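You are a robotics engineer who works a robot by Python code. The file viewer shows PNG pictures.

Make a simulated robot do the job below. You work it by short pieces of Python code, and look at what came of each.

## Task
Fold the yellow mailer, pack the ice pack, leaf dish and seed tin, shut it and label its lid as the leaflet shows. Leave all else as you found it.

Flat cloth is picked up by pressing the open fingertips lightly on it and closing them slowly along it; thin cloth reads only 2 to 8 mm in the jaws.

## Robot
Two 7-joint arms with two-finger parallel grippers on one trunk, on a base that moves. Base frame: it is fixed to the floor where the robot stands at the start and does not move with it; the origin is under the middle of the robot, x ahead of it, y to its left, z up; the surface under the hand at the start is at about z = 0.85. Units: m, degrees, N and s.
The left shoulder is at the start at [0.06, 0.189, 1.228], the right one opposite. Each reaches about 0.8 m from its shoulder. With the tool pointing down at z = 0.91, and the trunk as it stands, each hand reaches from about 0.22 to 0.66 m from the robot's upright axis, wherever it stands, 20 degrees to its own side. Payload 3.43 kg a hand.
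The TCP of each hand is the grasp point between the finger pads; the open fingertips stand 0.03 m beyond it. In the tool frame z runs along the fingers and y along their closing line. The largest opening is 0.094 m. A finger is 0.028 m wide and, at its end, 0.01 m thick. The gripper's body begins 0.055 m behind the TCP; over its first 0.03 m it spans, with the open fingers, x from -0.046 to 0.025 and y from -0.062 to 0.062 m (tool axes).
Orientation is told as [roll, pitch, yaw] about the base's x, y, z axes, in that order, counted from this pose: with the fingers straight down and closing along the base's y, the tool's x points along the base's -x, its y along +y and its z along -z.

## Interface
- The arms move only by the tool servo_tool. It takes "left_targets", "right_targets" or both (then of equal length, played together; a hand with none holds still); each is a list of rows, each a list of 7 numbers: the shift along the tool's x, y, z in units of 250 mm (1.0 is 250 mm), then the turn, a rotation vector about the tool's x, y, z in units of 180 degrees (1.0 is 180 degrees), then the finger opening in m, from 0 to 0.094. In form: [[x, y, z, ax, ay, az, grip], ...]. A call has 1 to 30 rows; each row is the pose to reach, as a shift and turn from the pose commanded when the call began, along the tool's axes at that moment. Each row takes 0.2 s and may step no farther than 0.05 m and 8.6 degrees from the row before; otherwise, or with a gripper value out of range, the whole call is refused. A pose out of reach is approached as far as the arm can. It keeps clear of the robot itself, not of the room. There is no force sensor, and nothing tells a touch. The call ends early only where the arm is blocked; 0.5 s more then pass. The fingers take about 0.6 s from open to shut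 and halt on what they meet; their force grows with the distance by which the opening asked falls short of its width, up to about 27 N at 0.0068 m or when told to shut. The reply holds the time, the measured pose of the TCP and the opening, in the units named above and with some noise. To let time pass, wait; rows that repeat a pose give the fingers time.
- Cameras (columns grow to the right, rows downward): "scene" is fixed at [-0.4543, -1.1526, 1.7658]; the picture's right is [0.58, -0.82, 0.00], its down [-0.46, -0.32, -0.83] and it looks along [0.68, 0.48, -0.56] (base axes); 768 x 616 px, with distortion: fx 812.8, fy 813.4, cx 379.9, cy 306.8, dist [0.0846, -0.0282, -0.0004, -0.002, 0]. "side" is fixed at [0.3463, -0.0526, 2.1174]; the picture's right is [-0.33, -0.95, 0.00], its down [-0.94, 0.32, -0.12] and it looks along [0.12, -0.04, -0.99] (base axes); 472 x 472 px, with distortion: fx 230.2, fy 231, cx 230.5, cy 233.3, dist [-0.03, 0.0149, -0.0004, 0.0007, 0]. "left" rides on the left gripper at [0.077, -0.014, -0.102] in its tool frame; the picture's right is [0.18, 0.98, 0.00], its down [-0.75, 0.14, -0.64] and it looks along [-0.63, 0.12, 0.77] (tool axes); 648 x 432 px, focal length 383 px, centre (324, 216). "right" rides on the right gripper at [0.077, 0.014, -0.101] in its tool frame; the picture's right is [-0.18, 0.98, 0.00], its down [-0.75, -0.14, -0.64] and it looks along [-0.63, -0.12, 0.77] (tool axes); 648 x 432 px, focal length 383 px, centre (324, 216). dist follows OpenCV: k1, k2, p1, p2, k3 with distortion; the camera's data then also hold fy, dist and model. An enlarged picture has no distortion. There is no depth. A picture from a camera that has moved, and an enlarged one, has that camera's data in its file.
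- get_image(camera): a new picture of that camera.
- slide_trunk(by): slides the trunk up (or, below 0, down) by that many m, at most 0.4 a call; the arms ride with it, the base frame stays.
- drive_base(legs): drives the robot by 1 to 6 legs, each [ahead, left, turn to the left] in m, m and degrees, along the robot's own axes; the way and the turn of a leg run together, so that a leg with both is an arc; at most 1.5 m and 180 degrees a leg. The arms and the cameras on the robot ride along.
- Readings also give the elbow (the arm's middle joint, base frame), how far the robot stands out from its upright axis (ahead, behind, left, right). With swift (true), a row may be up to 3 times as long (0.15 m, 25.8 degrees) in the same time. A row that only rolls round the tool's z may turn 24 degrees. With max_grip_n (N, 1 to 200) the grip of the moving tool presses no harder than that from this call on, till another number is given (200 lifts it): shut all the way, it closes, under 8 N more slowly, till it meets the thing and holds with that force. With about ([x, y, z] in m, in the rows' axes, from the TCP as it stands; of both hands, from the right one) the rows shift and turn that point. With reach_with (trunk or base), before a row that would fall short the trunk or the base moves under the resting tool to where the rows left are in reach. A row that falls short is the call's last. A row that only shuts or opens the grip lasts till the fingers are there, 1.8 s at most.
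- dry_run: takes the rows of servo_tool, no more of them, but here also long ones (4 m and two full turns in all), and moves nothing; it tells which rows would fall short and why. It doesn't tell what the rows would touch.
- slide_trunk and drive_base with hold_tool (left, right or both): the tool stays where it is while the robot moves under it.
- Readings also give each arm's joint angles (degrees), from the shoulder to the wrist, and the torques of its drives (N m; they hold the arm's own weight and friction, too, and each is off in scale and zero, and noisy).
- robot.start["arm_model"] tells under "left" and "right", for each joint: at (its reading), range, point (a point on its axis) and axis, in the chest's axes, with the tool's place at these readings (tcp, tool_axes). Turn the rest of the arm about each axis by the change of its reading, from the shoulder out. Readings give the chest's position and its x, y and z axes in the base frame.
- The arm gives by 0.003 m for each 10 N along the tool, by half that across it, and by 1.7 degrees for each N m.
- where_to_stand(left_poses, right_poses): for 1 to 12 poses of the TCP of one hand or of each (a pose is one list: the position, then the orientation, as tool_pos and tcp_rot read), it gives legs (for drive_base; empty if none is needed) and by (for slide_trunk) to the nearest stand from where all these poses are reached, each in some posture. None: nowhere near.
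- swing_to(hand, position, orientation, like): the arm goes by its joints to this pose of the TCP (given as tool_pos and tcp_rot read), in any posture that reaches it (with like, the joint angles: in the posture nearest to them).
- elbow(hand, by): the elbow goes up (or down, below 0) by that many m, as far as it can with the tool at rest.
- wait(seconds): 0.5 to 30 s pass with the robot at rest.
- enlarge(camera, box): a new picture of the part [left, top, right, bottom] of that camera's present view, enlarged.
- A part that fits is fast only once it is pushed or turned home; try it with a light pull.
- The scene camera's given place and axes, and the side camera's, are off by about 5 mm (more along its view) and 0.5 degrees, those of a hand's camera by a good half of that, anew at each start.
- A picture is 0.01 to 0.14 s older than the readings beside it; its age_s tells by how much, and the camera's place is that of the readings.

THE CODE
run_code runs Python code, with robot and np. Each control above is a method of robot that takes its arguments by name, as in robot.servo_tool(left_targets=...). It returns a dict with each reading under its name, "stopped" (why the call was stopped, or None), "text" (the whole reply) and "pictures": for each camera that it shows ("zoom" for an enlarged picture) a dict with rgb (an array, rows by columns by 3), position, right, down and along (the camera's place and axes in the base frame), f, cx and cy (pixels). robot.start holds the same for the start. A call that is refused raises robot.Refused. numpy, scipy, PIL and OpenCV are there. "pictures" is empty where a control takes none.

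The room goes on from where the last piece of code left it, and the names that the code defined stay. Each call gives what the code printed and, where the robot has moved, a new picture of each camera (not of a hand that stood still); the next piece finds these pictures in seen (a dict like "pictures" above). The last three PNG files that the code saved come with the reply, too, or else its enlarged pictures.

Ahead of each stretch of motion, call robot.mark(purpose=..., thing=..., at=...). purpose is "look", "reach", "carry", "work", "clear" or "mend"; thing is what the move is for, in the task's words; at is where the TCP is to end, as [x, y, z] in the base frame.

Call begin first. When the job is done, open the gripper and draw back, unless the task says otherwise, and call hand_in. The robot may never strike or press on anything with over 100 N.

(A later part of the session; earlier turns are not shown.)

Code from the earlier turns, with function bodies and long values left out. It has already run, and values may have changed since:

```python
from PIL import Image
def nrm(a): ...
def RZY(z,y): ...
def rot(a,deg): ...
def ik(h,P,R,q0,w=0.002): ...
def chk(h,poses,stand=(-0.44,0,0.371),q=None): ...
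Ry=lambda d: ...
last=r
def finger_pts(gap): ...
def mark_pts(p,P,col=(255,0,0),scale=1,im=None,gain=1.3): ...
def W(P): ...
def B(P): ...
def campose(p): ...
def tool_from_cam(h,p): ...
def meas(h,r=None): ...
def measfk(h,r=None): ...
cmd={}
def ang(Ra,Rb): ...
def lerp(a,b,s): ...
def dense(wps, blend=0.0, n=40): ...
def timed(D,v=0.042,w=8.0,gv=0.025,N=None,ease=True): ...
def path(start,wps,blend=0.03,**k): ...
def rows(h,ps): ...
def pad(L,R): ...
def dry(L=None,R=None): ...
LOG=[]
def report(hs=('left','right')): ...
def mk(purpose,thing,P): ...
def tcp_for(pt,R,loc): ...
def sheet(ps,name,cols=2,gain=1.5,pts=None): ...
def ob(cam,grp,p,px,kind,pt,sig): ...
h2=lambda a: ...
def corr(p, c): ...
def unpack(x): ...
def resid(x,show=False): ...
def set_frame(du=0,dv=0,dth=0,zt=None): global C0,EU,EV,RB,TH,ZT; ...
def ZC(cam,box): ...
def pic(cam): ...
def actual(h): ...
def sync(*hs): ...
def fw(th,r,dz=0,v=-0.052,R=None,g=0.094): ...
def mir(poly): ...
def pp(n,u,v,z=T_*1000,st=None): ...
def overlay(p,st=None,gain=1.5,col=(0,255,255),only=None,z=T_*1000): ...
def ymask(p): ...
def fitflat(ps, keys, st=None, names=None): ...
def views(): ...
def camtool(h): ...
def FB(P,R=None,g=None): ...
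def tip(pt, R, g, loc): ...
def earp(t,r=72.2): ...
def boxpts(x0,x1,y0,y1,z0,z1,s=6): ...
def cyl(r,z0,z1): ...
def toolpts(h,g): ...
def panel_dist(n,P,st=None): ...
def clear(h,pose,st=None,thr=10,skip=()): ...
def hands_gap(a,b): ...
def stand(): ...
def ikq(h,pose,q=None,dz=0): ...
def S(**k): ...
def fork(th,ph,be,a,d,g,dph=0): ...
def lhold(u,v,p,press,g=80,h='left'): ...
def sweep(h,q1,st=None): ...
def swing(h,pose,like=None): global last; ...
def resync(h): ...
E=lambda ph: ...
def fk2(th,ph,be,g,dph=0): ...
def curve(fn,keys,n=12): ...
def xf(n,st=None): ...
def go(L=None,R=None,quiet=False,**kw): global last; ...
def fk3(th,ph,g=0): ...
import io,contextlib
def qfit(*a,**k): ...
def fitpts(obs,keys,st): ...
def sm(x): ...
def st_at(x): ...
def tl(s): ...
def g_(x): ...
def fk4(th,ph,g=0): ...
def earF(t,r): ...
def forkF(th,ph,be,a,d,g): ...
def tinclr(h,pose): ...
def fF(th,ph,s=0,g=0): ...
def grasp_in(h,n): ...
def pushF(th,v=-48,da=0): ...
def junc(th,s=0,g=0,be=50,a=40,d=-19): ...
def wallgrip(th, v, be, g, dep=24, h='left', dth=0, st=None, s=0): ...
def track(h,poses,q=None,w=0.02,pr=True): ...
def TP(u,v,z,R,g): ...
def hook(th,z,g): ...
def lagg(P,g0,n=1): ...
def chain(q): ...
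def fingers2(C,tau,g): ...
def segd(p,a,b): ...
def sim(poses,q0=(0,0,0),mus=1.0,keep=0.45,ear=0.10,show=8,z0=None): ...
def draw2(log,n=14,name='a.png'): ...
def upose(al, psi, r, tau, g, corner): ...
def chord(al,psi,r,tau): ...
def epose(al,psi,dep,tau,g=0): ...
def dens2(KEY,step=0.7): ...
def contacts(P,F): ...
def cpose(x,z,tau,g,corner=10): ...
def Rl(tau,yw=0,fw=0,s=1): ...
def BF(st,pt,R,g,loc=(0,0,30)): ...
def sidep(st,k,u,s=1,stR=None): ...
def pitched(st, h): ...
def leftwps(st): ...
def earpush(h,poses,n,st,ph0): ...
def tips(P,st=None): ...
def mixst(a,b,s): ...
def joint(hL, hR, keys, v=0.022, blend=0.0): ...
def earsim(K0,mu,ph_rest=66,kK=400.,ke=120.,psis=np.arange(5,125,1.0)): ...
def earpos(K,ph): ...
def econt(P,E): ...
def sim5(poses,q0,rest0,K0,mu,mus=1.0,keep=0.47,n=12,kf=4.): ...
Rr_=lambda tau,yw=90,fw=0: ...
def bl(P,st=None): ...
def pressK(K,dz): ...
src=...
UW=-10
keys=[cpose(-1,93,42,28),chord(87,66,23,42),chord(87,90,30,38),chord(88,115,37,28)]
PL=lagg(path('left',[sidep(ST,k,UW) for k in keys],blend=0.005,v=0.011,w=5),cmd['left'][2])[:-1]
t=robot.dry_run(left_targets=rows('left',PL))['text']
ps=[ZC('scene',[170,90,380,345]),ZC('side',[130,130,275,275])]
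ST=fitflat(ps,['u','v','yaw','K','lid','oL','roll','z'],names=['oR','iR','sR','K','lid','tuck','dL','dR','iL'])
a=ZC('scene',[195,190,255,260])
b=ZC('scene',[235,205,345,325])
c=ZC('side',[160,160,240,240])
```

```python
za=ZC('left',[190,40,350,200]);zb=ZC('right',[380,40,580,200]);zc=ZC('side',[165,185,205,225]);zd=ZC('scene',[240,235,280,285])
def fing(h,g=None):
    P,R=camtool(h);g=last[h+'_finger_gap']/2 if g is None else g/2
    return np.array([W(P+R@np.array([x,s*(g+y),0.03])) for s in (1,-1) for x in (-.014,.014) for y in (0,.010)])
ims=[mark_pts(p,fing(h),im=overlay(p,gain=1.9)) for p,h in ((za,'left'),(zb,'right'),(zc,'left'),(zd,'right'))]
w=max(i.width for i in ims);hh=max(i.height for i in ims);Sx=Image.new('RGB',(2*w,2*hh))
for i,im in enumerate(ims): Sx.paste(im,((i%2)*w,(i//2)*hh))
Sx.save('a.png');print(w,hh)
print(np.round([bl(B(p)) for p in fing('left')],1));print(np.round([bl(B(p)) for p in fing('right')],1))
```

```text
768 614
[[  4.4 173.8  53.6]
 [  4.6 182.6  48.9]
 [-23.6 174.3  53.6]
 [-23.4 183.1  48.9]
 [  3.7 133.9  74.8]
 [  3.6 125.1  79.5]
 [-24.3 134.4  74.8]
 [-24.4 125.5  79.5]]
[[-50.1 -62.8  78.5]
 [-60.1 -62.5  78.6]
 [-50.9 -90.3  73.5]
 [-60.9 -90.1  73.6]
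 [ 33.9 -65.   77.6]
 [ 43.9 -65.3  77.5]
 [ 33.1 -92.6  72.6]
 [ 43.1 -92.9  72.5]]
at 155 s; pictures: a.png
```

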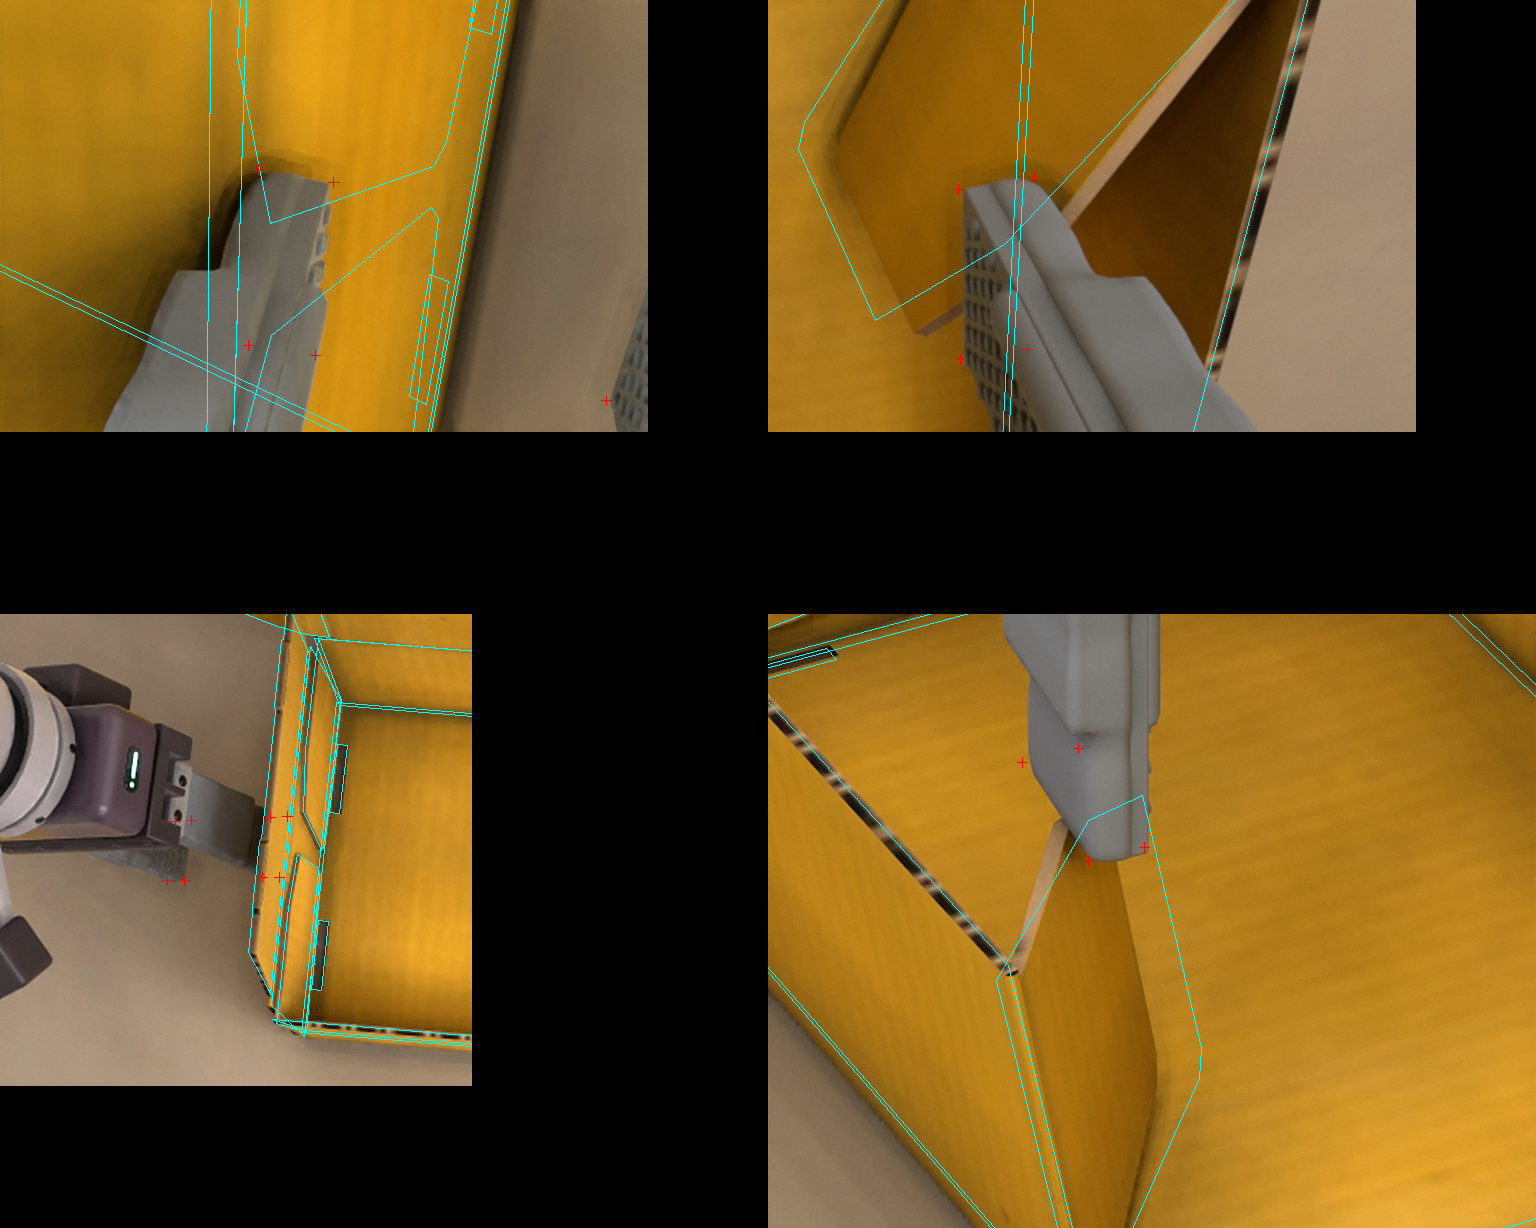

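```python
def latf(lg,ks):
    rest=lg[0][0].copy();rest[:]=np.radians([41,0,0]);out=[]
    for q,ps,cs in lg:
        rest=np.maximum(rest,0.53*(q-np.radians(13)));M=np.array([270,ks,ks])*(q-rest);M[0]+=40*max(0,q[0]-.5)/1.07;P=chain(q)
        if len(cs)>=1 and all(c[1]==2 and c[0]!='fix' for c in cs):
            s=sum(c[2]*(c[3]+1e-6) for c in cs)/sum(c[3]+1e-6 for c in cs);p=P[2]+(P[3]-P[2])*s;r=p-P[2]
            M[0]+=2e5*max(0,q[0]-np.radians(91))
            F=np.linalg.solve(np.array([[-p[1],p[0]],[-r[1],r[0]]]),[M[0],M[2]]);out.append(np.round(F,1).tolist())
        else: out.append(None)
    return out
KC=[cpose(18,108,38,30),upose(79,8,40,42,30,10),upose(82,25,41,44,30,10),upose(85,45,42,44,32,10),chord(86,66,33,44),chord(86,90,35,39),chord(87,115,38,28),chord(88,140,42,17),chord(89,160,45,8),chord(89,174,44,2)]
for k in KC: print(np.round(k[0],1),k[1],round(k[2],1))
D=dens2(KC,1.0)
for mus,ks,off in ((1,270,(0,0)),(1,540,(0,0)),(0.4,270,(4,0))):
    with contextlib.redirect_stdout(io.StringIO()):
        lg=simb([(c+off,t,g) for c,t,g in D],q0=(41,0,0),mus=mus,ks=ks,ear=0.04,show=999) if False else None
    src2=src.replace("def simb(","def simc(").replace("rest=q.copy();","rest=np.radians([41.,0,0]);");exec(src2)
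    with contextlib.redirect_stdout(io.StringIO()):
        lg=simc([(c+off,t,g) for c,t,g in D],q0=(78,4,4),mus=mus,ks=ks,ear=0.04,show=999)
    Fs=latf(lg,ks);print(mus,ks,off)
    for i in np.linspace(3,len(lg)-1,14).astype(int): print('   ',np.round(lg[i][1][0]),np.round(np.degrees(lg[i][0])),Fs[i],[(c[0],c[1],c[2],c[3]) for c in lg[i][2]])
```

```text
[37.7 92.6] 38 30
[ 37.7 106.7] 42 30
[ 17.6 106.4] 44 30
[-2.4 99.3] 44 32
[-10.1  85. ] 44 44.9
[-14.2  71.2] 39 49.9
[-16.6  58.3] 28 46.0
[-14.8  45.2] 17 36.6
[-10.2  36.5] 8 24.4
[-4.9 35.2] 2 13.6
1 270 (0, 0)
    [38. 95.] [75. 12.  9.] [-1.6, 0.7] [((0, 1), 2, 0.38, 1.5)]
    [ 38. 107.] [73. 14. 11.] [-1.4, 0.6] [((0, 1), 2, 0.56, 1.3)]
    [ 26. 107.] [76. 17. 13.] [-1.6, 0.3] [((0, 1), 2, 0.57, 1.4)]
    [ 15. 105.] [79. 21. 16.] [-1.7, 0.0] [((0, 1), 2, 0.58, 1.6)]
    [  5. 102.] [81. 25. 19.] [-1.8, -0.4] [((0, 1), 2, 0.58, 1.7)]
    [-4. 97.] [84. 28. 22.] [-1.9, -0.8] [((0, 0), 2, 0.44, 0.1), ((0, 1), 2, 0.58, 1.8)]
    [-8. 89.] [85. 32. 26.] None [((0, 0), 2, 0.43, 2.8), ((1, 0), 0, 0.96, 1.2)]
    [-11.  81.] [86. 40. 31.] [-1.8, -2.6] [((0, 0), 2, 0.43, 3.1)]
    [-14.  71.] [88. 48. 38.] [-1.7, -3.5] [((0, 0), 2, 0.43, 3.6)]
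    [-16.  62.] [90. 60. 46.] [-1.3, -4.7] [((0, 0), 2, 0.43, 4.2)]
    [-16.  52.] [91. 73. 52.] [-2.0, -6.9] [((0, 0), 2, 0.45, 4.4)]
    [-14.  44.] [88. 80. 61.] None [((0, 0), 2, 0.56, 4.0), ((1, 0), 0, 0.5, 0.9)]
    [-11.  38.] [88. 88. 68.] None [((0, 0), 2, 0.59, 4.2), ((1, 0), 0, 0.45, 1.7), ((1, 6), 0, 0.67, 1.9)]
    [-5. 35.] [90. 85. 89.] None [((0, 0), 2, 0.59, 1.4), ((0, 6), 2, 0.36, 7.4), ((1, 6), 0, 0.66, 8.3), ((1, 5), 0, 1.0, 3.8), ('fix', 3, 1.0, 1.0)]
1 540 (0, 0)
    [38. 95.] [78.  6.  5.] [-1.7, 1.0] [((0, 1), 2, 0.37, 1.7)]
    [ 38. 107.] [77.  7.  6.] [-1.5, 0.9] [((0, 1), 2, 0.54, 1.5)]
    [ 26. 107.] [80. 10.  9.] [-1.8, -1.2] [((0, 1), 2, 0.54, 2.0)]
    [ 15. 105.] [84. 11. 10.] [-1.9, -2.0] [((0, 1), 2, 0.53, 2.4)]
    [  5. 102.] [89. 13. 11.] [-1.9, -2.6] [((0, 1), 2, 0.5, 2.8)]
    [-4. 97.] [91. 18. 14.] [-1.8, -3.6] [((0, 1), 2, 0.49, 3.5)]
    [-8. 89.] [91. 26. 18.] [-5.2, -1.2] [((0, 0), 2, 0.35, 1.8), ((0, 1), 2, 0.49, 2.7)]
    [-11.  81.] [91. 34. 27.] [-0.6, -7.4] [((0, 0), 2, 0.36, 6.9)]
    [-14.  71.] [91. 48. 32.] [-10.7, -6.0] [((0, 0), 2, 0.36, 7.5)]
    [-16.  62.] [91. 62. 42.] [-8.4, -10.9] [((0, 0), 2, 0.4, 8.4)]
    [-16.  52.] [91. 73. 52.] [-4.2, -13.7] [((0, 0), 2, 0.45, 8.7)]
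    [-14.  44.] [91. 81. 60.] [0.0, -14.2] [((0, 0), 2, 0.51, 8.7)]
    [-11.  38.] [89. 87. 68.] None [((0, 0), 2, 0.58, 8.4), ((1, 0), 0, 0.45, 0.8), ((1, 6), 0, 0.67, 0.5)]
    [-5. 35.] [89. 85. 89.] None [((0, 0), 2, 0.59, 5.0), ((0, 6), 2, 0.36, 8.8), ((1, 6), 0, 0.66, 9.7), ((1, 5), 0, 1.0, 5.9)]
0.4 270 (4, 0)
    [42. 95.] [73. 12. 10.] [-1.6, 0.3] [((0, 1), 2, 0.4, 1.5)]
    [ 42. 107.] [70. 14. 12.] [-1.3, 0.2] [((0, 1), 2, 0.58, 1.3)]
    [ 30. 107.] [73. 18. 14.] [-1.5, -0.1] [((0, 1), 2, 0.58, 1.5)]
    [ 19. 105.] [75. 22. 17.] [-1.6, -0.4] [((0, 1), 2, 0.59, 1.6)]
    [  9. 102.] [78. 27. 21.] [-1.7, -0.8] [((0, 1), 2, 0.59, 1.8)]
    [ 0. 97.] [79. 31. 25.] [-1.7, -1.3] [((0, 0), 2, 0.47, 0.7), ((0, 1), 2, 0.6, 1.4)]
    [-4. 89.] [83. 34. 27.] [-1.9, -2.1] [((0, 0), 2, 0.43, 2.8)]
    [-7. 81.] [84. 41. 32.] [-1.8, -2.8] [((0, 0), 2, 0.43, 3.2)]
    [-10.  71.] [85. 50. 39.] [-1.6, -3.5] [((0, 0), 2, 0.43, 3.7)]
    [-12.  62.] [82. 61. 50.] None [((0, 0), 2, 0.52, 3.7), ((1, 0), 0, 0.64, 0.5)]
    [-12.  52.] [82. 68. 60.] None [((0, 0), 2, 0.56, 4.5), ((1, 0), 0, 0.57, 1.2), ('fix', 2, 0.15, 2.2)]
    [-10.  44.] [85. 73. 72.] None [((0, 0), 2, 0.57, 5.7), ('fix', 2, 0.11, 6.1)]
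    [-7. 38.] [87. 82. 78.] None [((0, 0), 2, 0.58, 5.5), ('fix', 2, 0.08, 5.6)]
    [-1. 35.] [87. 86. 92.] None [((0, 0), 2, 0.59, 1.9), ((0, 6), 2, 0.36, 10.1), ((0, 5), 1, 1.0, 1.7), ('fix', 2, 0.08, 13.7), ('fix', 3, 1.0, 1.4)]
at 155 s; pictures: none, as the robot has not moved
```

```python
ST.update(eFR=145,eKR=80,F=82,roll=0.0,z=0.0,v=-74.8)
keys=[cpose(13,86,32,38),cpose(21,108,38,30),cpose(18,120,42,30),upose(82,25,41,44,30,10)]
PL=path('left',[sidep(ST,k,UW) for k in keys],blend=0.008,v=0.013,w=6)
print(tips([cmd['left']]+PL))
t=robot.dry_run(left_targets=rows('left',PL))['text'];print(t)
if t=='every row is in reach':
    mk('mend','yellow mailer left inner wall',PL[-1][0])
    go(L=PL);report(['right'])
    ST.update(oL=80,sL=17,iL=14)
    ps=[ZC('scene',[170,90,380,345]),ZC('side',[130,130,275,275]),pic('left'),pic('right')]
    ST=fitflat(ps[:2],['u','v','yaw','K','lid'],names=['oR','iR','sR','K','lid','tuck','dL','dR'])
    overlay(ZC('scene',[195,165,295,265])).save('a.png');overlay(ZC('side',[160,160,240,240])).save('b.png');overlay(ps[3]).save('c.png')
    print(grasp_in('right','floor')[0],grasp_in('left','floor')[0],tips([cmd['left']]))
```

```text
[(-12, 156, 59, 45), (-11, 159, 66, 42), (-10, 163, 78, 36), (-10, 165, 91, 31), (-10, 160, 103, 30), (-10, 148, 107, 30), (-10, 143, 108, 30)]
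every row is in reach
t 157.0 chest [-434.6   -0.6  393.7]
left cmd [-37.3  81.6 129.3] err [ 2.1 -1.3  1.7] rot [-0.2  0.   0.1] gap 0.0297 q [5.7, 15.7, 67.4, 81.8, 82.2, 44.2, -68.3] tq [-0.35, -11.1, -7.99, -2.7, -0.02, 1.0, -0.24]
right cmd [  24.6 -159.8  102.8] err [0.8 0.8 0.6] rot [-0.   0.7 -0.2] gap 0.0839 q [0.7, 54.9, 0.2, 103.9, -157.1, -25.7, 56.3] tq [0.17, -13.4, -7.3, -2.14, -0.05, 0.23, 0.01]
fit {'u': 13.1, 'v': -74.0, 'yaw': 13.2, 'K': 80.2, 'lid': -1.3} inliers 372 of 598
[ -9.8064 -77.9162  75.5987] [-12.9239 139.7295 109.6459] [(-13, 142, 108, 30)]
at 157 s; pictures: scene, left, side, a.png, b.png, c.png
```

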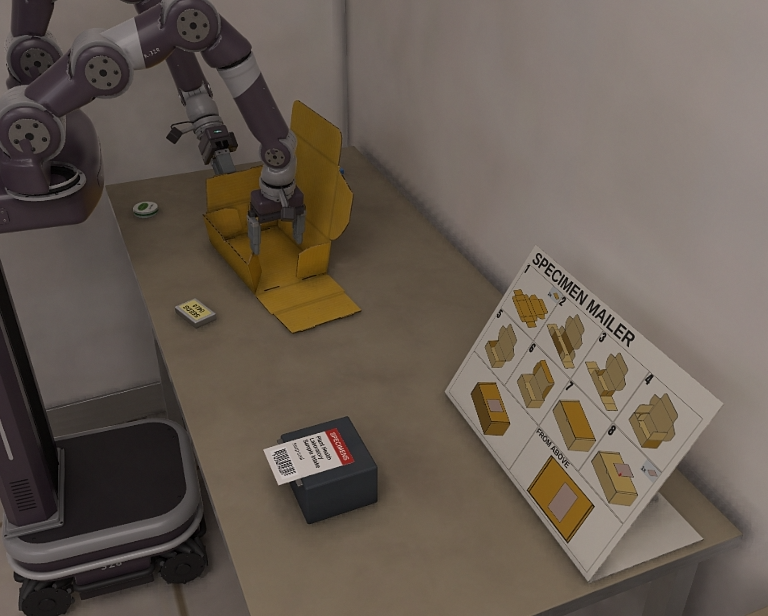

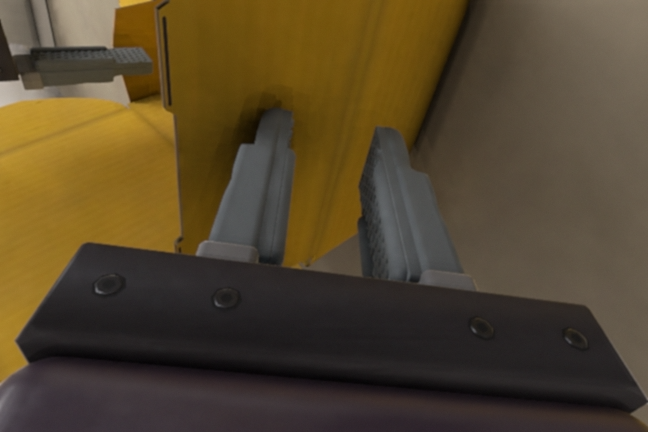

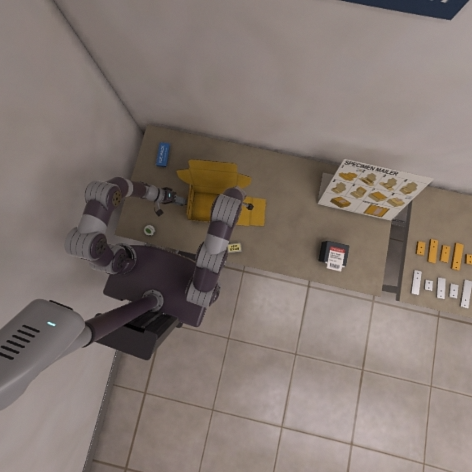

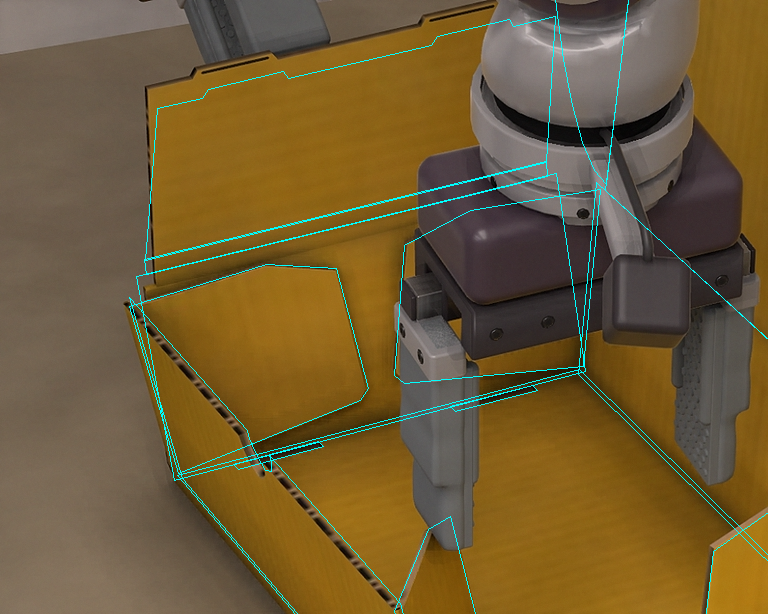

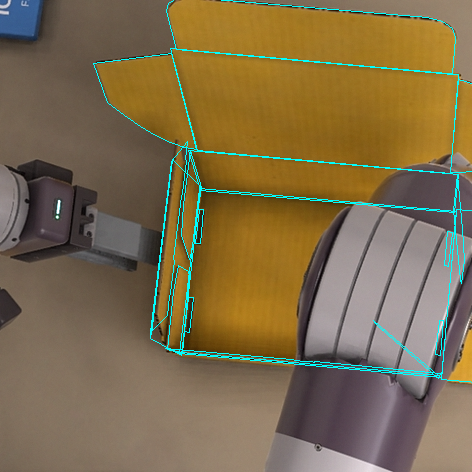

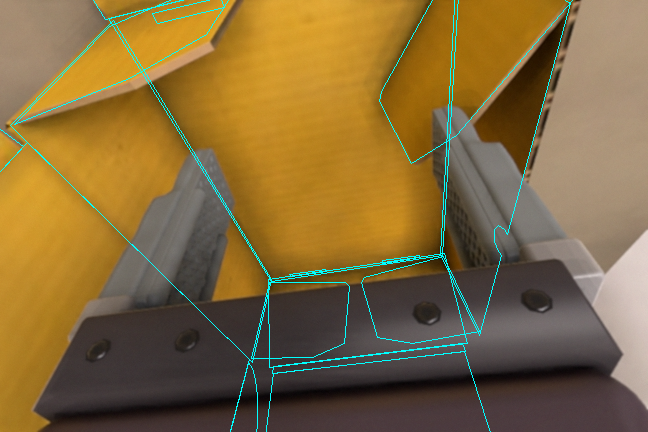

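```python
ST.update(oL=89,sL=3,iL=3)
ST=fitflat([ZC('scene',[195,165,295,265]),ZC('side',[160,160,240,240]),pic('left')],['oL','iL'],names=['iL'])
k=cpose(-14,121,44,34)
PL=path('left',[sidep(ST,k,-13)],v=0.008)
print(tips([cmd['left']]+PL))
mk('work','yellow mailer left inner wall',PL[-1][0])
go(L=PL);report(['right'])
ST.update(oL=89,sL=12,iL=12)
ps=[ZC('scene',[170,90,380,345]),ZC('side',[130,130,275,275]),pic('left'),pic('right')]
ST=fitflat(ps[:2],['u','v','yaw','K','lid'],names=['oR','iR','sR','K','lid','tuck','dL','dR'])
overlay(ZC('scene',[195,165,295,265])).save('a.png');overlay(ps[2]).save('b.png');overlay(ps[3]).save('c.png')
print(grasp_in('right','floor')[0],grasp_in('left','floor')[0],tips([cmd['left']]))
```

```text
fit {'oL': 84.8, 'iL': 11.9} inliers 104 of 225
[(-13, 142, 108, 30), (-13, 139, 106, 31), (-13, 133, 104, 33), (-13, 130, 103, 34)]
t 158.4 chest [-434.8   -0.5  393.7]
left cmd [-34.   70.3 125.1] err [2.  0.5 0.6] rot [0.1 0.  0.1] gap 0.0338 q [3.7, 16.9, 67.4, 80.5, 83.4, 43.5, -67.9] tq [-1.05, -11.29, -8.55, -3.07, 0.12, 0.98, -0.13]
right cmd [  24.6 -159.8  102.8] err [0.8 0.9 0.7] rot [-0.   0.7 -0.2] gap 0.0839 q [0.7, 54.9, 0.2, 103.9, -157.1, -25.7, 56.4] tq [0.0, -13.3, -7.36, -2.06, 0.08, 0.28, 0.0]
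fit {'u': 13.3, 'v': -74.3, 'yaw': 13.1, 'K': 80.1, 'lid': -1.3} inliers 384 of 598
[ -9.8554 -77.5978  75.5723] [-12.56   130.2015 105.4363] [(-13, 131, 103, 34)]
at 158 s; pictures: scene, left, side, a.png, b.png, c.png
```

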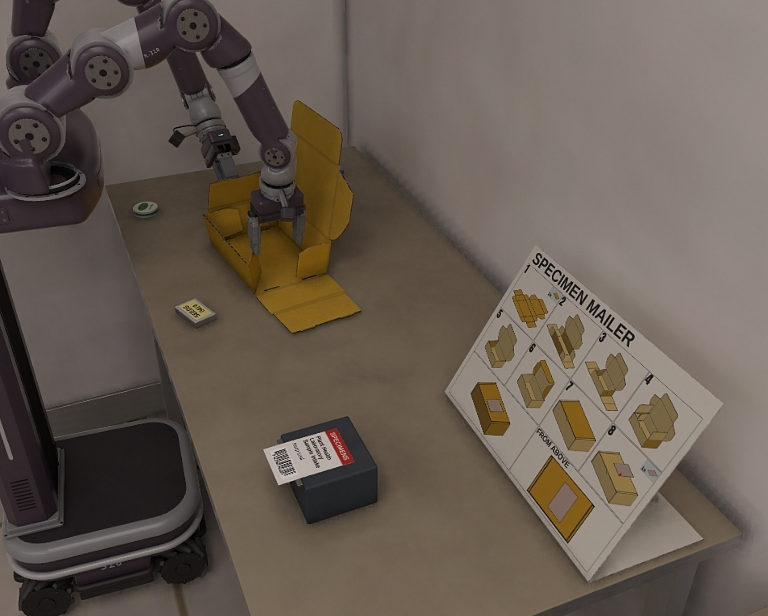

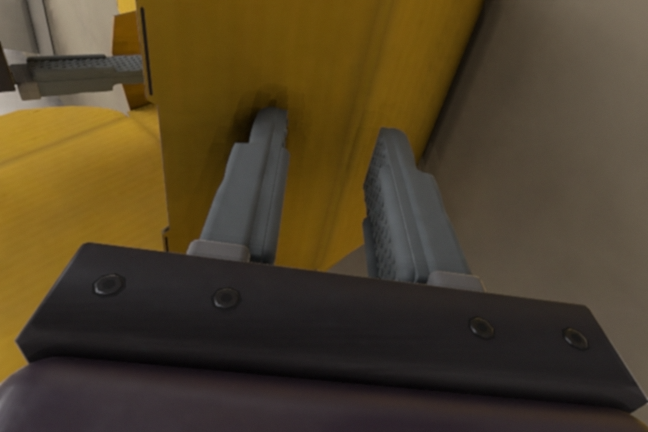

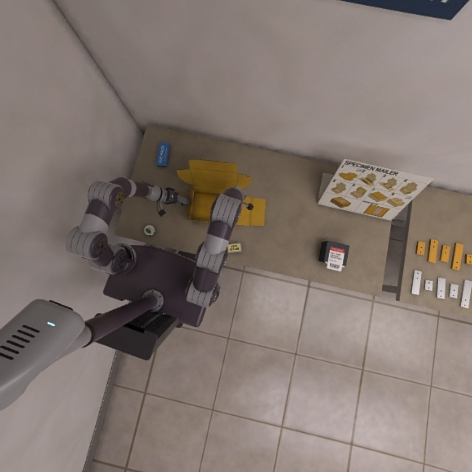

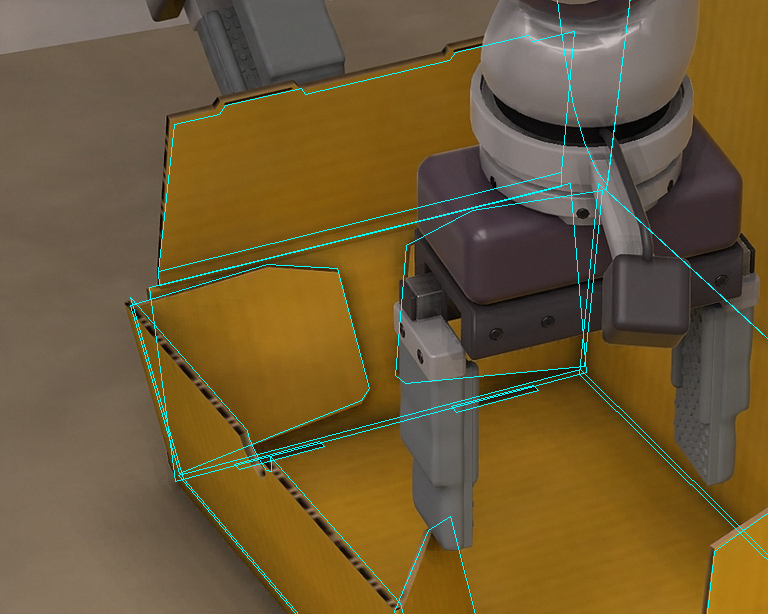

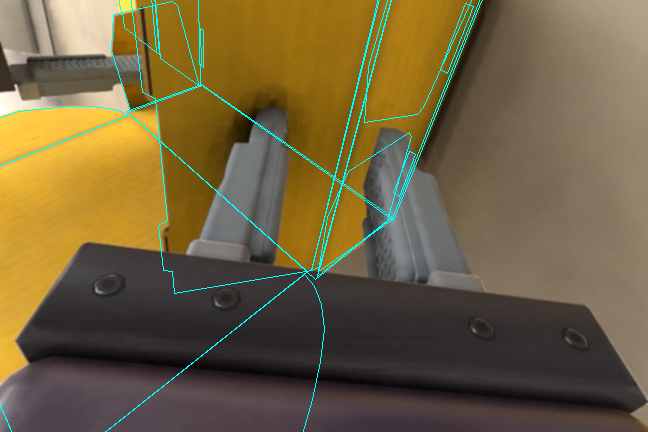

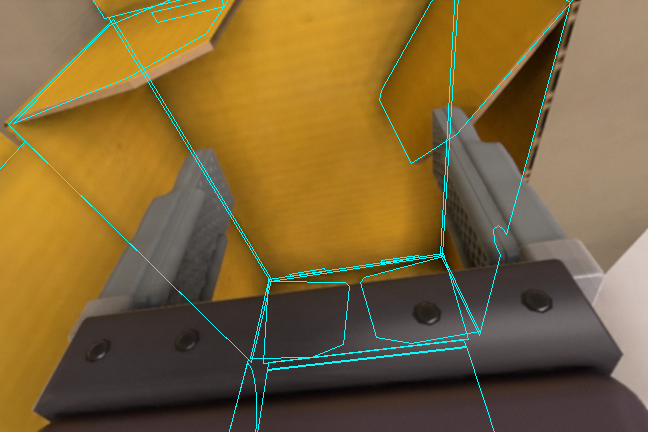

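```python
def off(k,dx,dz): return (k[0]+np.array([dx,dz]),k[1],k[2])
UW=-13
keys=[off(k,0.5,-1.5) for k in [upose(86,45,41,44,36,10),chord(86,66,31,44),chord(86,84,31,40),chord(86,100,32,34)]]
PL=path('left',[sidep(ST,k,UW) for k in keys],blend=0.005,v=0.010,w=5)
print(tips([cmd['left']]+PL))
mk('work','yellow mailer left inner wall',PL[-1][0])
go(L=PL);report(['right'])
ST.update(oL=87,sL=55,iL=45)
ps=[ZC('scene',[170,90,380,345]),ZC('side',[130,130,275,275]),pic('left'),pic('right')]
ST=fitflat(ps[:2],['u','v','yaw','K','lid'],names=['oR','iR','sR','K','lid','tuck','dL','dR'])
overlay(ZC('scene',[195,165,295,265])).save('a.png');overlay(ps[2]).save('b.png');overlay(ZC('side',[160,160,240,240])).save('c.png')
print(grasp_in('right','floor')[0],grasp_in('left','floor')[0],tips([cmd['left']]))
```

```text
[(-13, 131, 103, 34), (-13, 127, 100, 35), (-13, 121, 93, 38), (-13, 117, 85, 42), (-13, 114, 76, 44), (-13, 113, 70, 44), (-13, 113, 68, 44)]
t 160.1 chest [-435.2   -0.7  393.7]
left cmd [-28.6  48.7  93.1] err [1.  1.5 3.1] rot [-0.5 -0.   0. ] gap 0.0445 q [-4.7, 21.2, 64.8, 78.3, 83.9, 32.9, -61.6] tq [-0.37, -9.28, -5.8, -2.43, -0.15, -0.44, -0.27]
right cmd [  24.6 -159.8  102.8] err [1.5 2.7 0.4] rot [ 0.1  0.4 -0.4] gap 0.0838 q [0.7, 54.9, 0.3, 103.9, -156.5, -25.4, 55.9] tq [1.19, -13.8, -7.9, -1.88, -0.18, 0.05, -0.06]
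fit {'u': 13.2, 'v': -77.4, 'yaw': 13.2, 'K': 79.6, 'lid': -0.9} inliers 406 of 598
[ -8.2992 -74.88    74.7896] [-12.2604 115.3692  73.0782] [(-12, 116, 68, 44)]
at 160 s; pictures: scene, left, side, a.png, b.png, c.png
```

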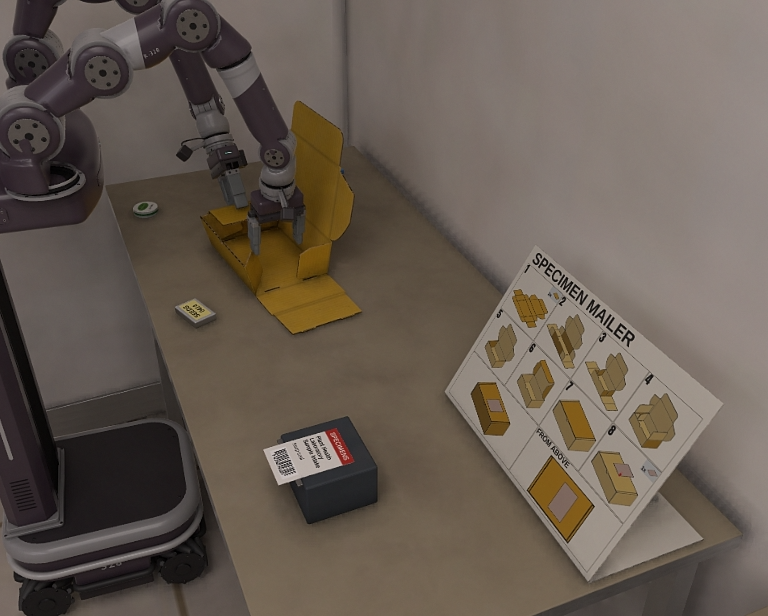

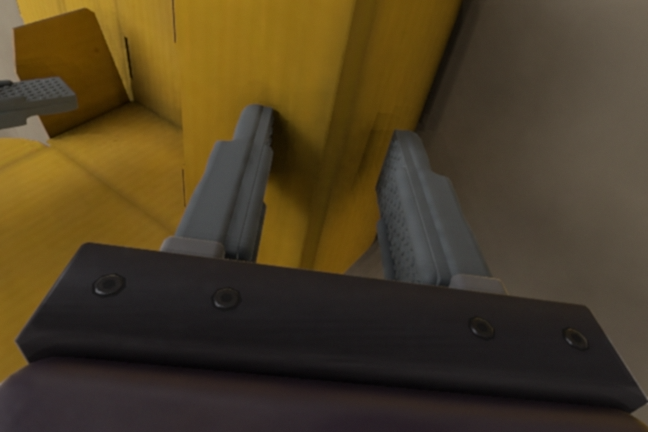

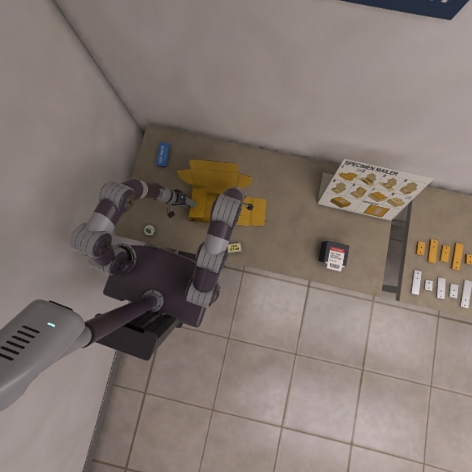

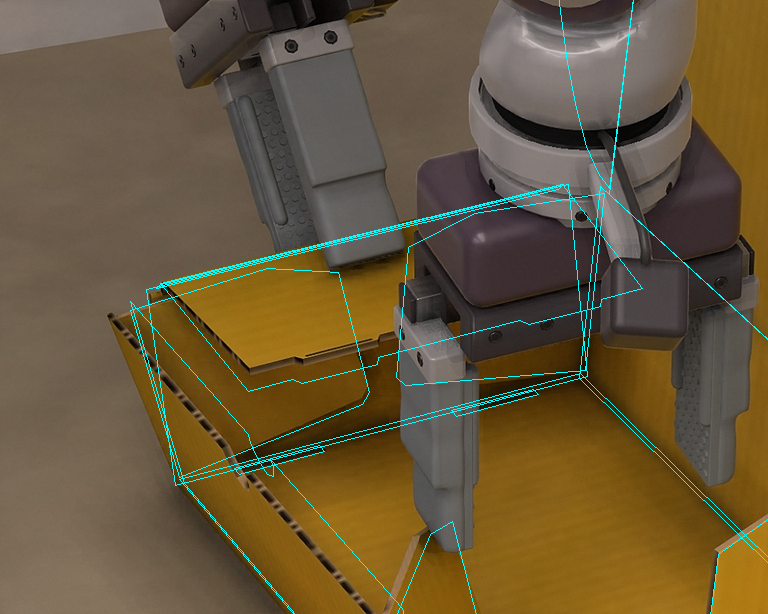

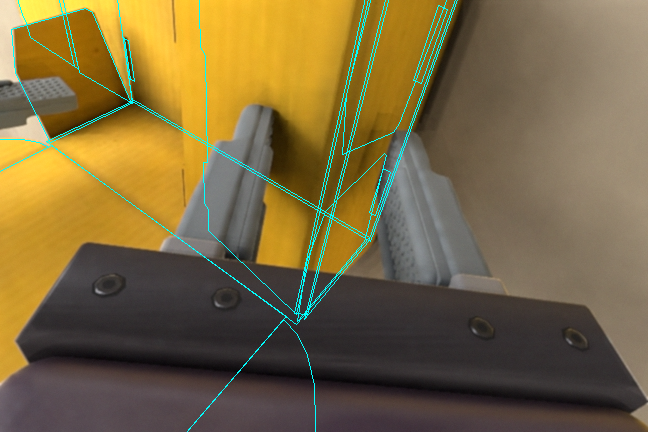

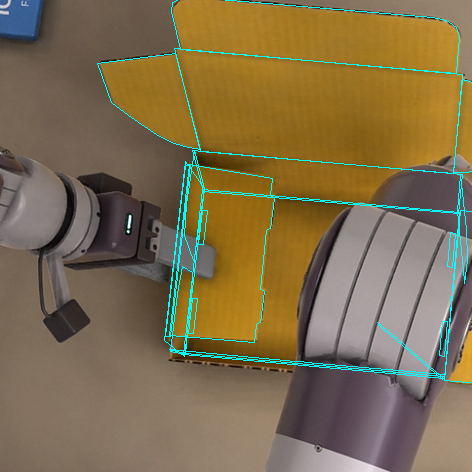

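```python
ST.update(F=73,eFL=97,oL=87,sL=50,iL=41,eFR=150)
hv=BF(ST,(-3,-129,97),Rr_(10),94)
P0=cmd['right']
PK=path('right',[(P0[0]+[0,0,0.019],P0[1],0.084),hv],blend=0.008,v=0.02)
print(tips([P0]+PK))
mk('mend','yellow mailer front wall',hv[0])
go(R=PK);report(['left'])
ST.update(eFR=82)
ps=[ZC('scene',[170,90,380,345]),ZC('side',[130,130,275,275]),pic('left'),pic('right')]
ST=fitflat(ps[:2],['u','v','yaw','K','lid'],names=['oR','iR','sR','K','lid','tuck','dL','dR'])
overlay(ZC('scene',[195,185,345,315])).save('a.png');overlay(ps[3]).save('b.png');overlay(ZC('scene',[195,190,265,260])).save('c.png')
print(grasp_in('right','floor')[0],tips([cmd['right']]),np.round((actual('right')-cmd['right'][0])*1000,1))
```

```text
[(-8, -78, 73, 84), (-8, -78, 84, 84), (-7, -88, 93, 86), (-5, -105, 95, 89), (-4, -122, 96, 93), (-3, -129, 97, 94)]
t 161.6 chest [-434.9   -1.1  393.7]
right cmd [  40.9 -208.7  126.5] err [ 0.6  1.7 -3.4] rot [-0.   0.1 -0.6] gap 0.0927 q [7.2, 54.5, -1.4, 100.6, -161.6, -31.2, 54.0] tq [-0.06, -15.83, -8.52, -2.39, -0.25, -0.02, 0.07]
left cmd [-28.6  48.7  93.1] err [1.1 1.2 2.6] rot [-0.4  0.   0. ] gap 0.0445 q [-4.8, 21.2, 64.9, 78.2, 83.9, 32.8, -61.6] tq [-0.64, -9.34, -6.53, -2.31, -0.15, -0.29, -0.19]
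fit {'u': 13.2, 'v': -77.3, 'yaw': 13.2, 'K': 79.5, 'lid': -0.8} inliers 391 of 598
[  -2.8918 -127.75     93.7892] [(-3, -129, 97, 94)] [-0.1  1.4 -2.8]
at 162 s; pictures: scene, right, side, a.png, b.png, c.png
```

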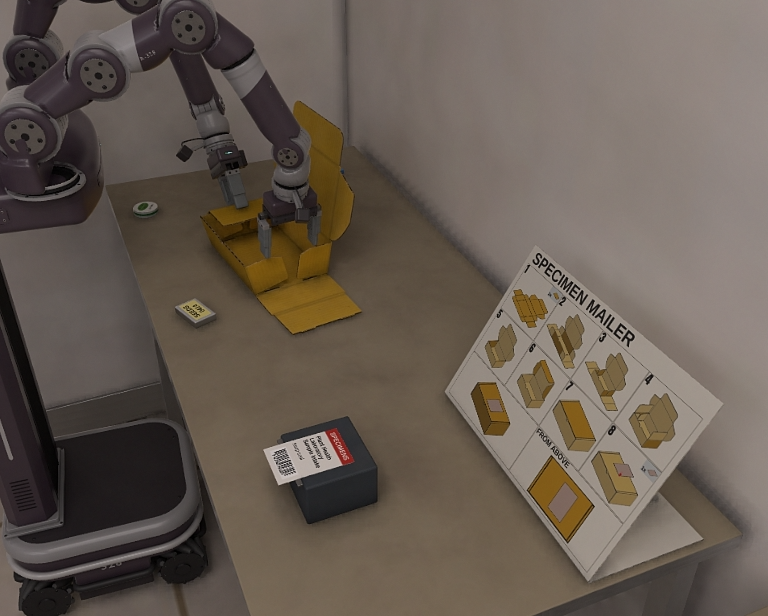

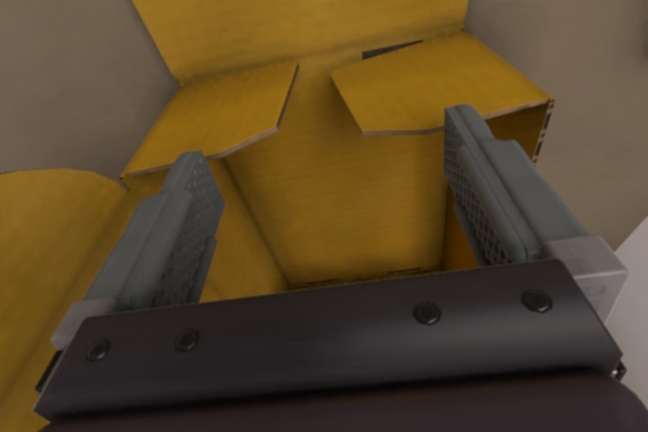

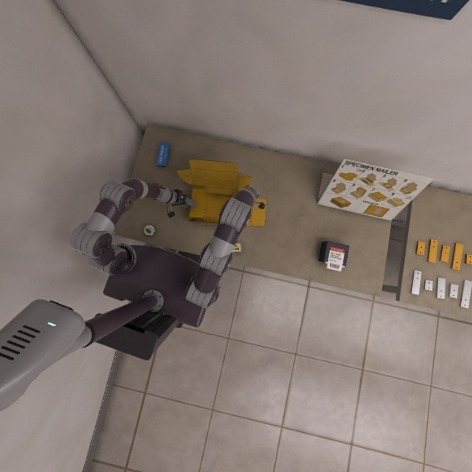

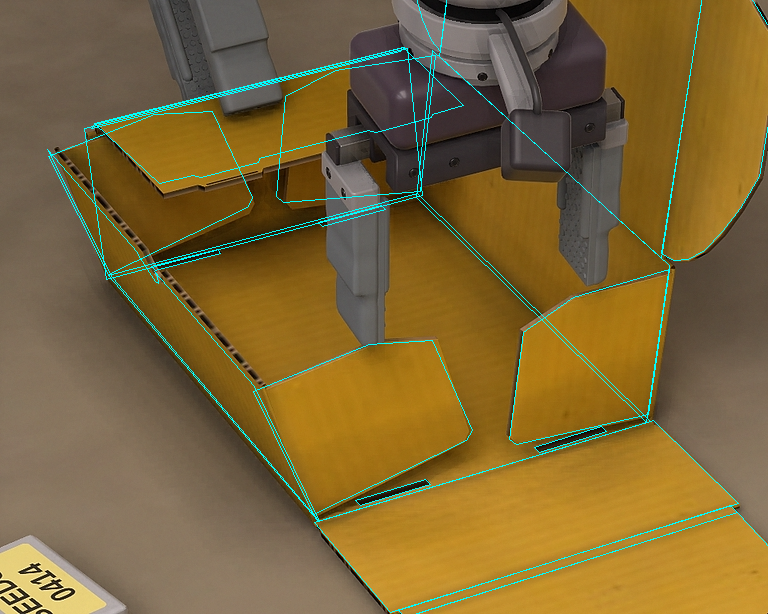

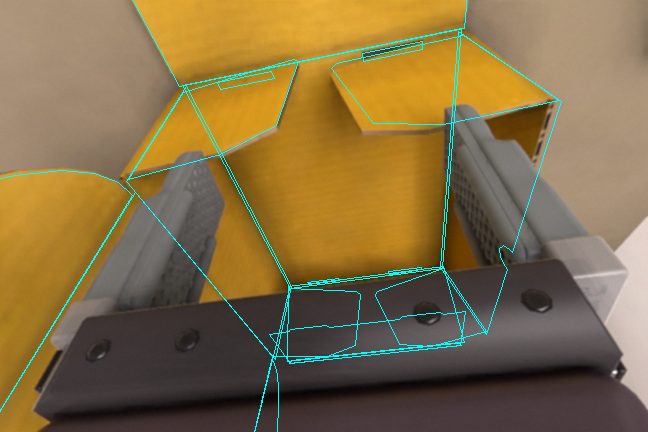

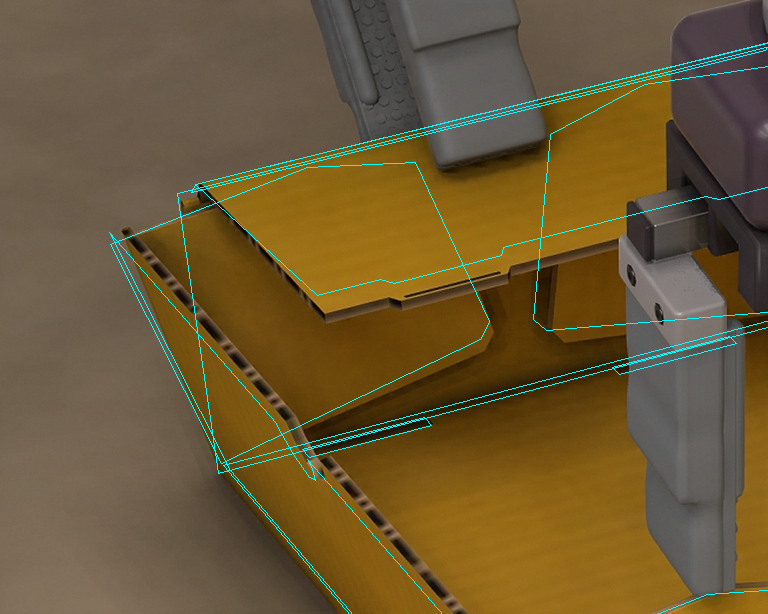

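```python
ST.update(F=75,eFR=85)
W_=[BF(ST,(u,-128,z),Rr_(10),g) for u,z,g in [(-3,88,94),(-3,82,94),(-2,78.5,88),(-1,75,80),(0,72.5,73),(0,72.5,69)]]
mk('mend','yellow mailer front wall',W_[-1][0])
go(R=W_);report(['left'])
ST.update(F=86,K=86,eFL=92,eKL=92,iL=46)
ps=[ZC('scene',[170,90,380,345]),ZC('side',[130,130,275,275]),pic('left'),pic('right')]
ST=fitflat(ps[:2],['u','v','yaw','K','lid'],names=['oR','iR','sR','K','lid','tuck','dL','dR'])
overlay(ZC('scene',[195,185,345,315])).save('a.png');overlay(ps[2]).save('b.png');overlay(ZC('scene',[195,190,265,260])).save('c.png')
print(grasp_in('right','floor')[0],grasp_in('left','floor')[0],tips([cmd['left']]))
```

```text
t 162.8 chest [-435.4   -0.9  393. ]
right cmd [  43.6 -207.   102. ] err [-0.3  0.5  5.1] rot [ 0.1  0.1 -0.4] gap 0.0681 q [7.1, 57.0, -0.9, 98.5, -160.8, -30.2, 53.2] tq [-0.83, -9.88, -5.85, -2.31, -0.06, 0.52, 0.04]
left cmd [-28.6  48.7  93.1] err [2.9 0.2 2.2] rot [-0.2 -0.   0.1] gap 0.0438 q [-4.9, 21.5, 64.8, 78.0, 83.9, 32.5, -61.5] tq [-0.86, -9.8, -6.75, -1.96, -0.32, 0.42, -0.18]
fit {'u': 13.6, 'v': -77.0, 'yaw': 13.2, 'K': 84.0, 'lid': -1.3} inliers 405 of 598
[  -1.0537 -127.45     78.2258] [-12.3589 115.1354  71.0068] [(-12, 115, 68, 44)]
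at 163 s; pictures: scene, right, side, a.png, b.png, c.png
```

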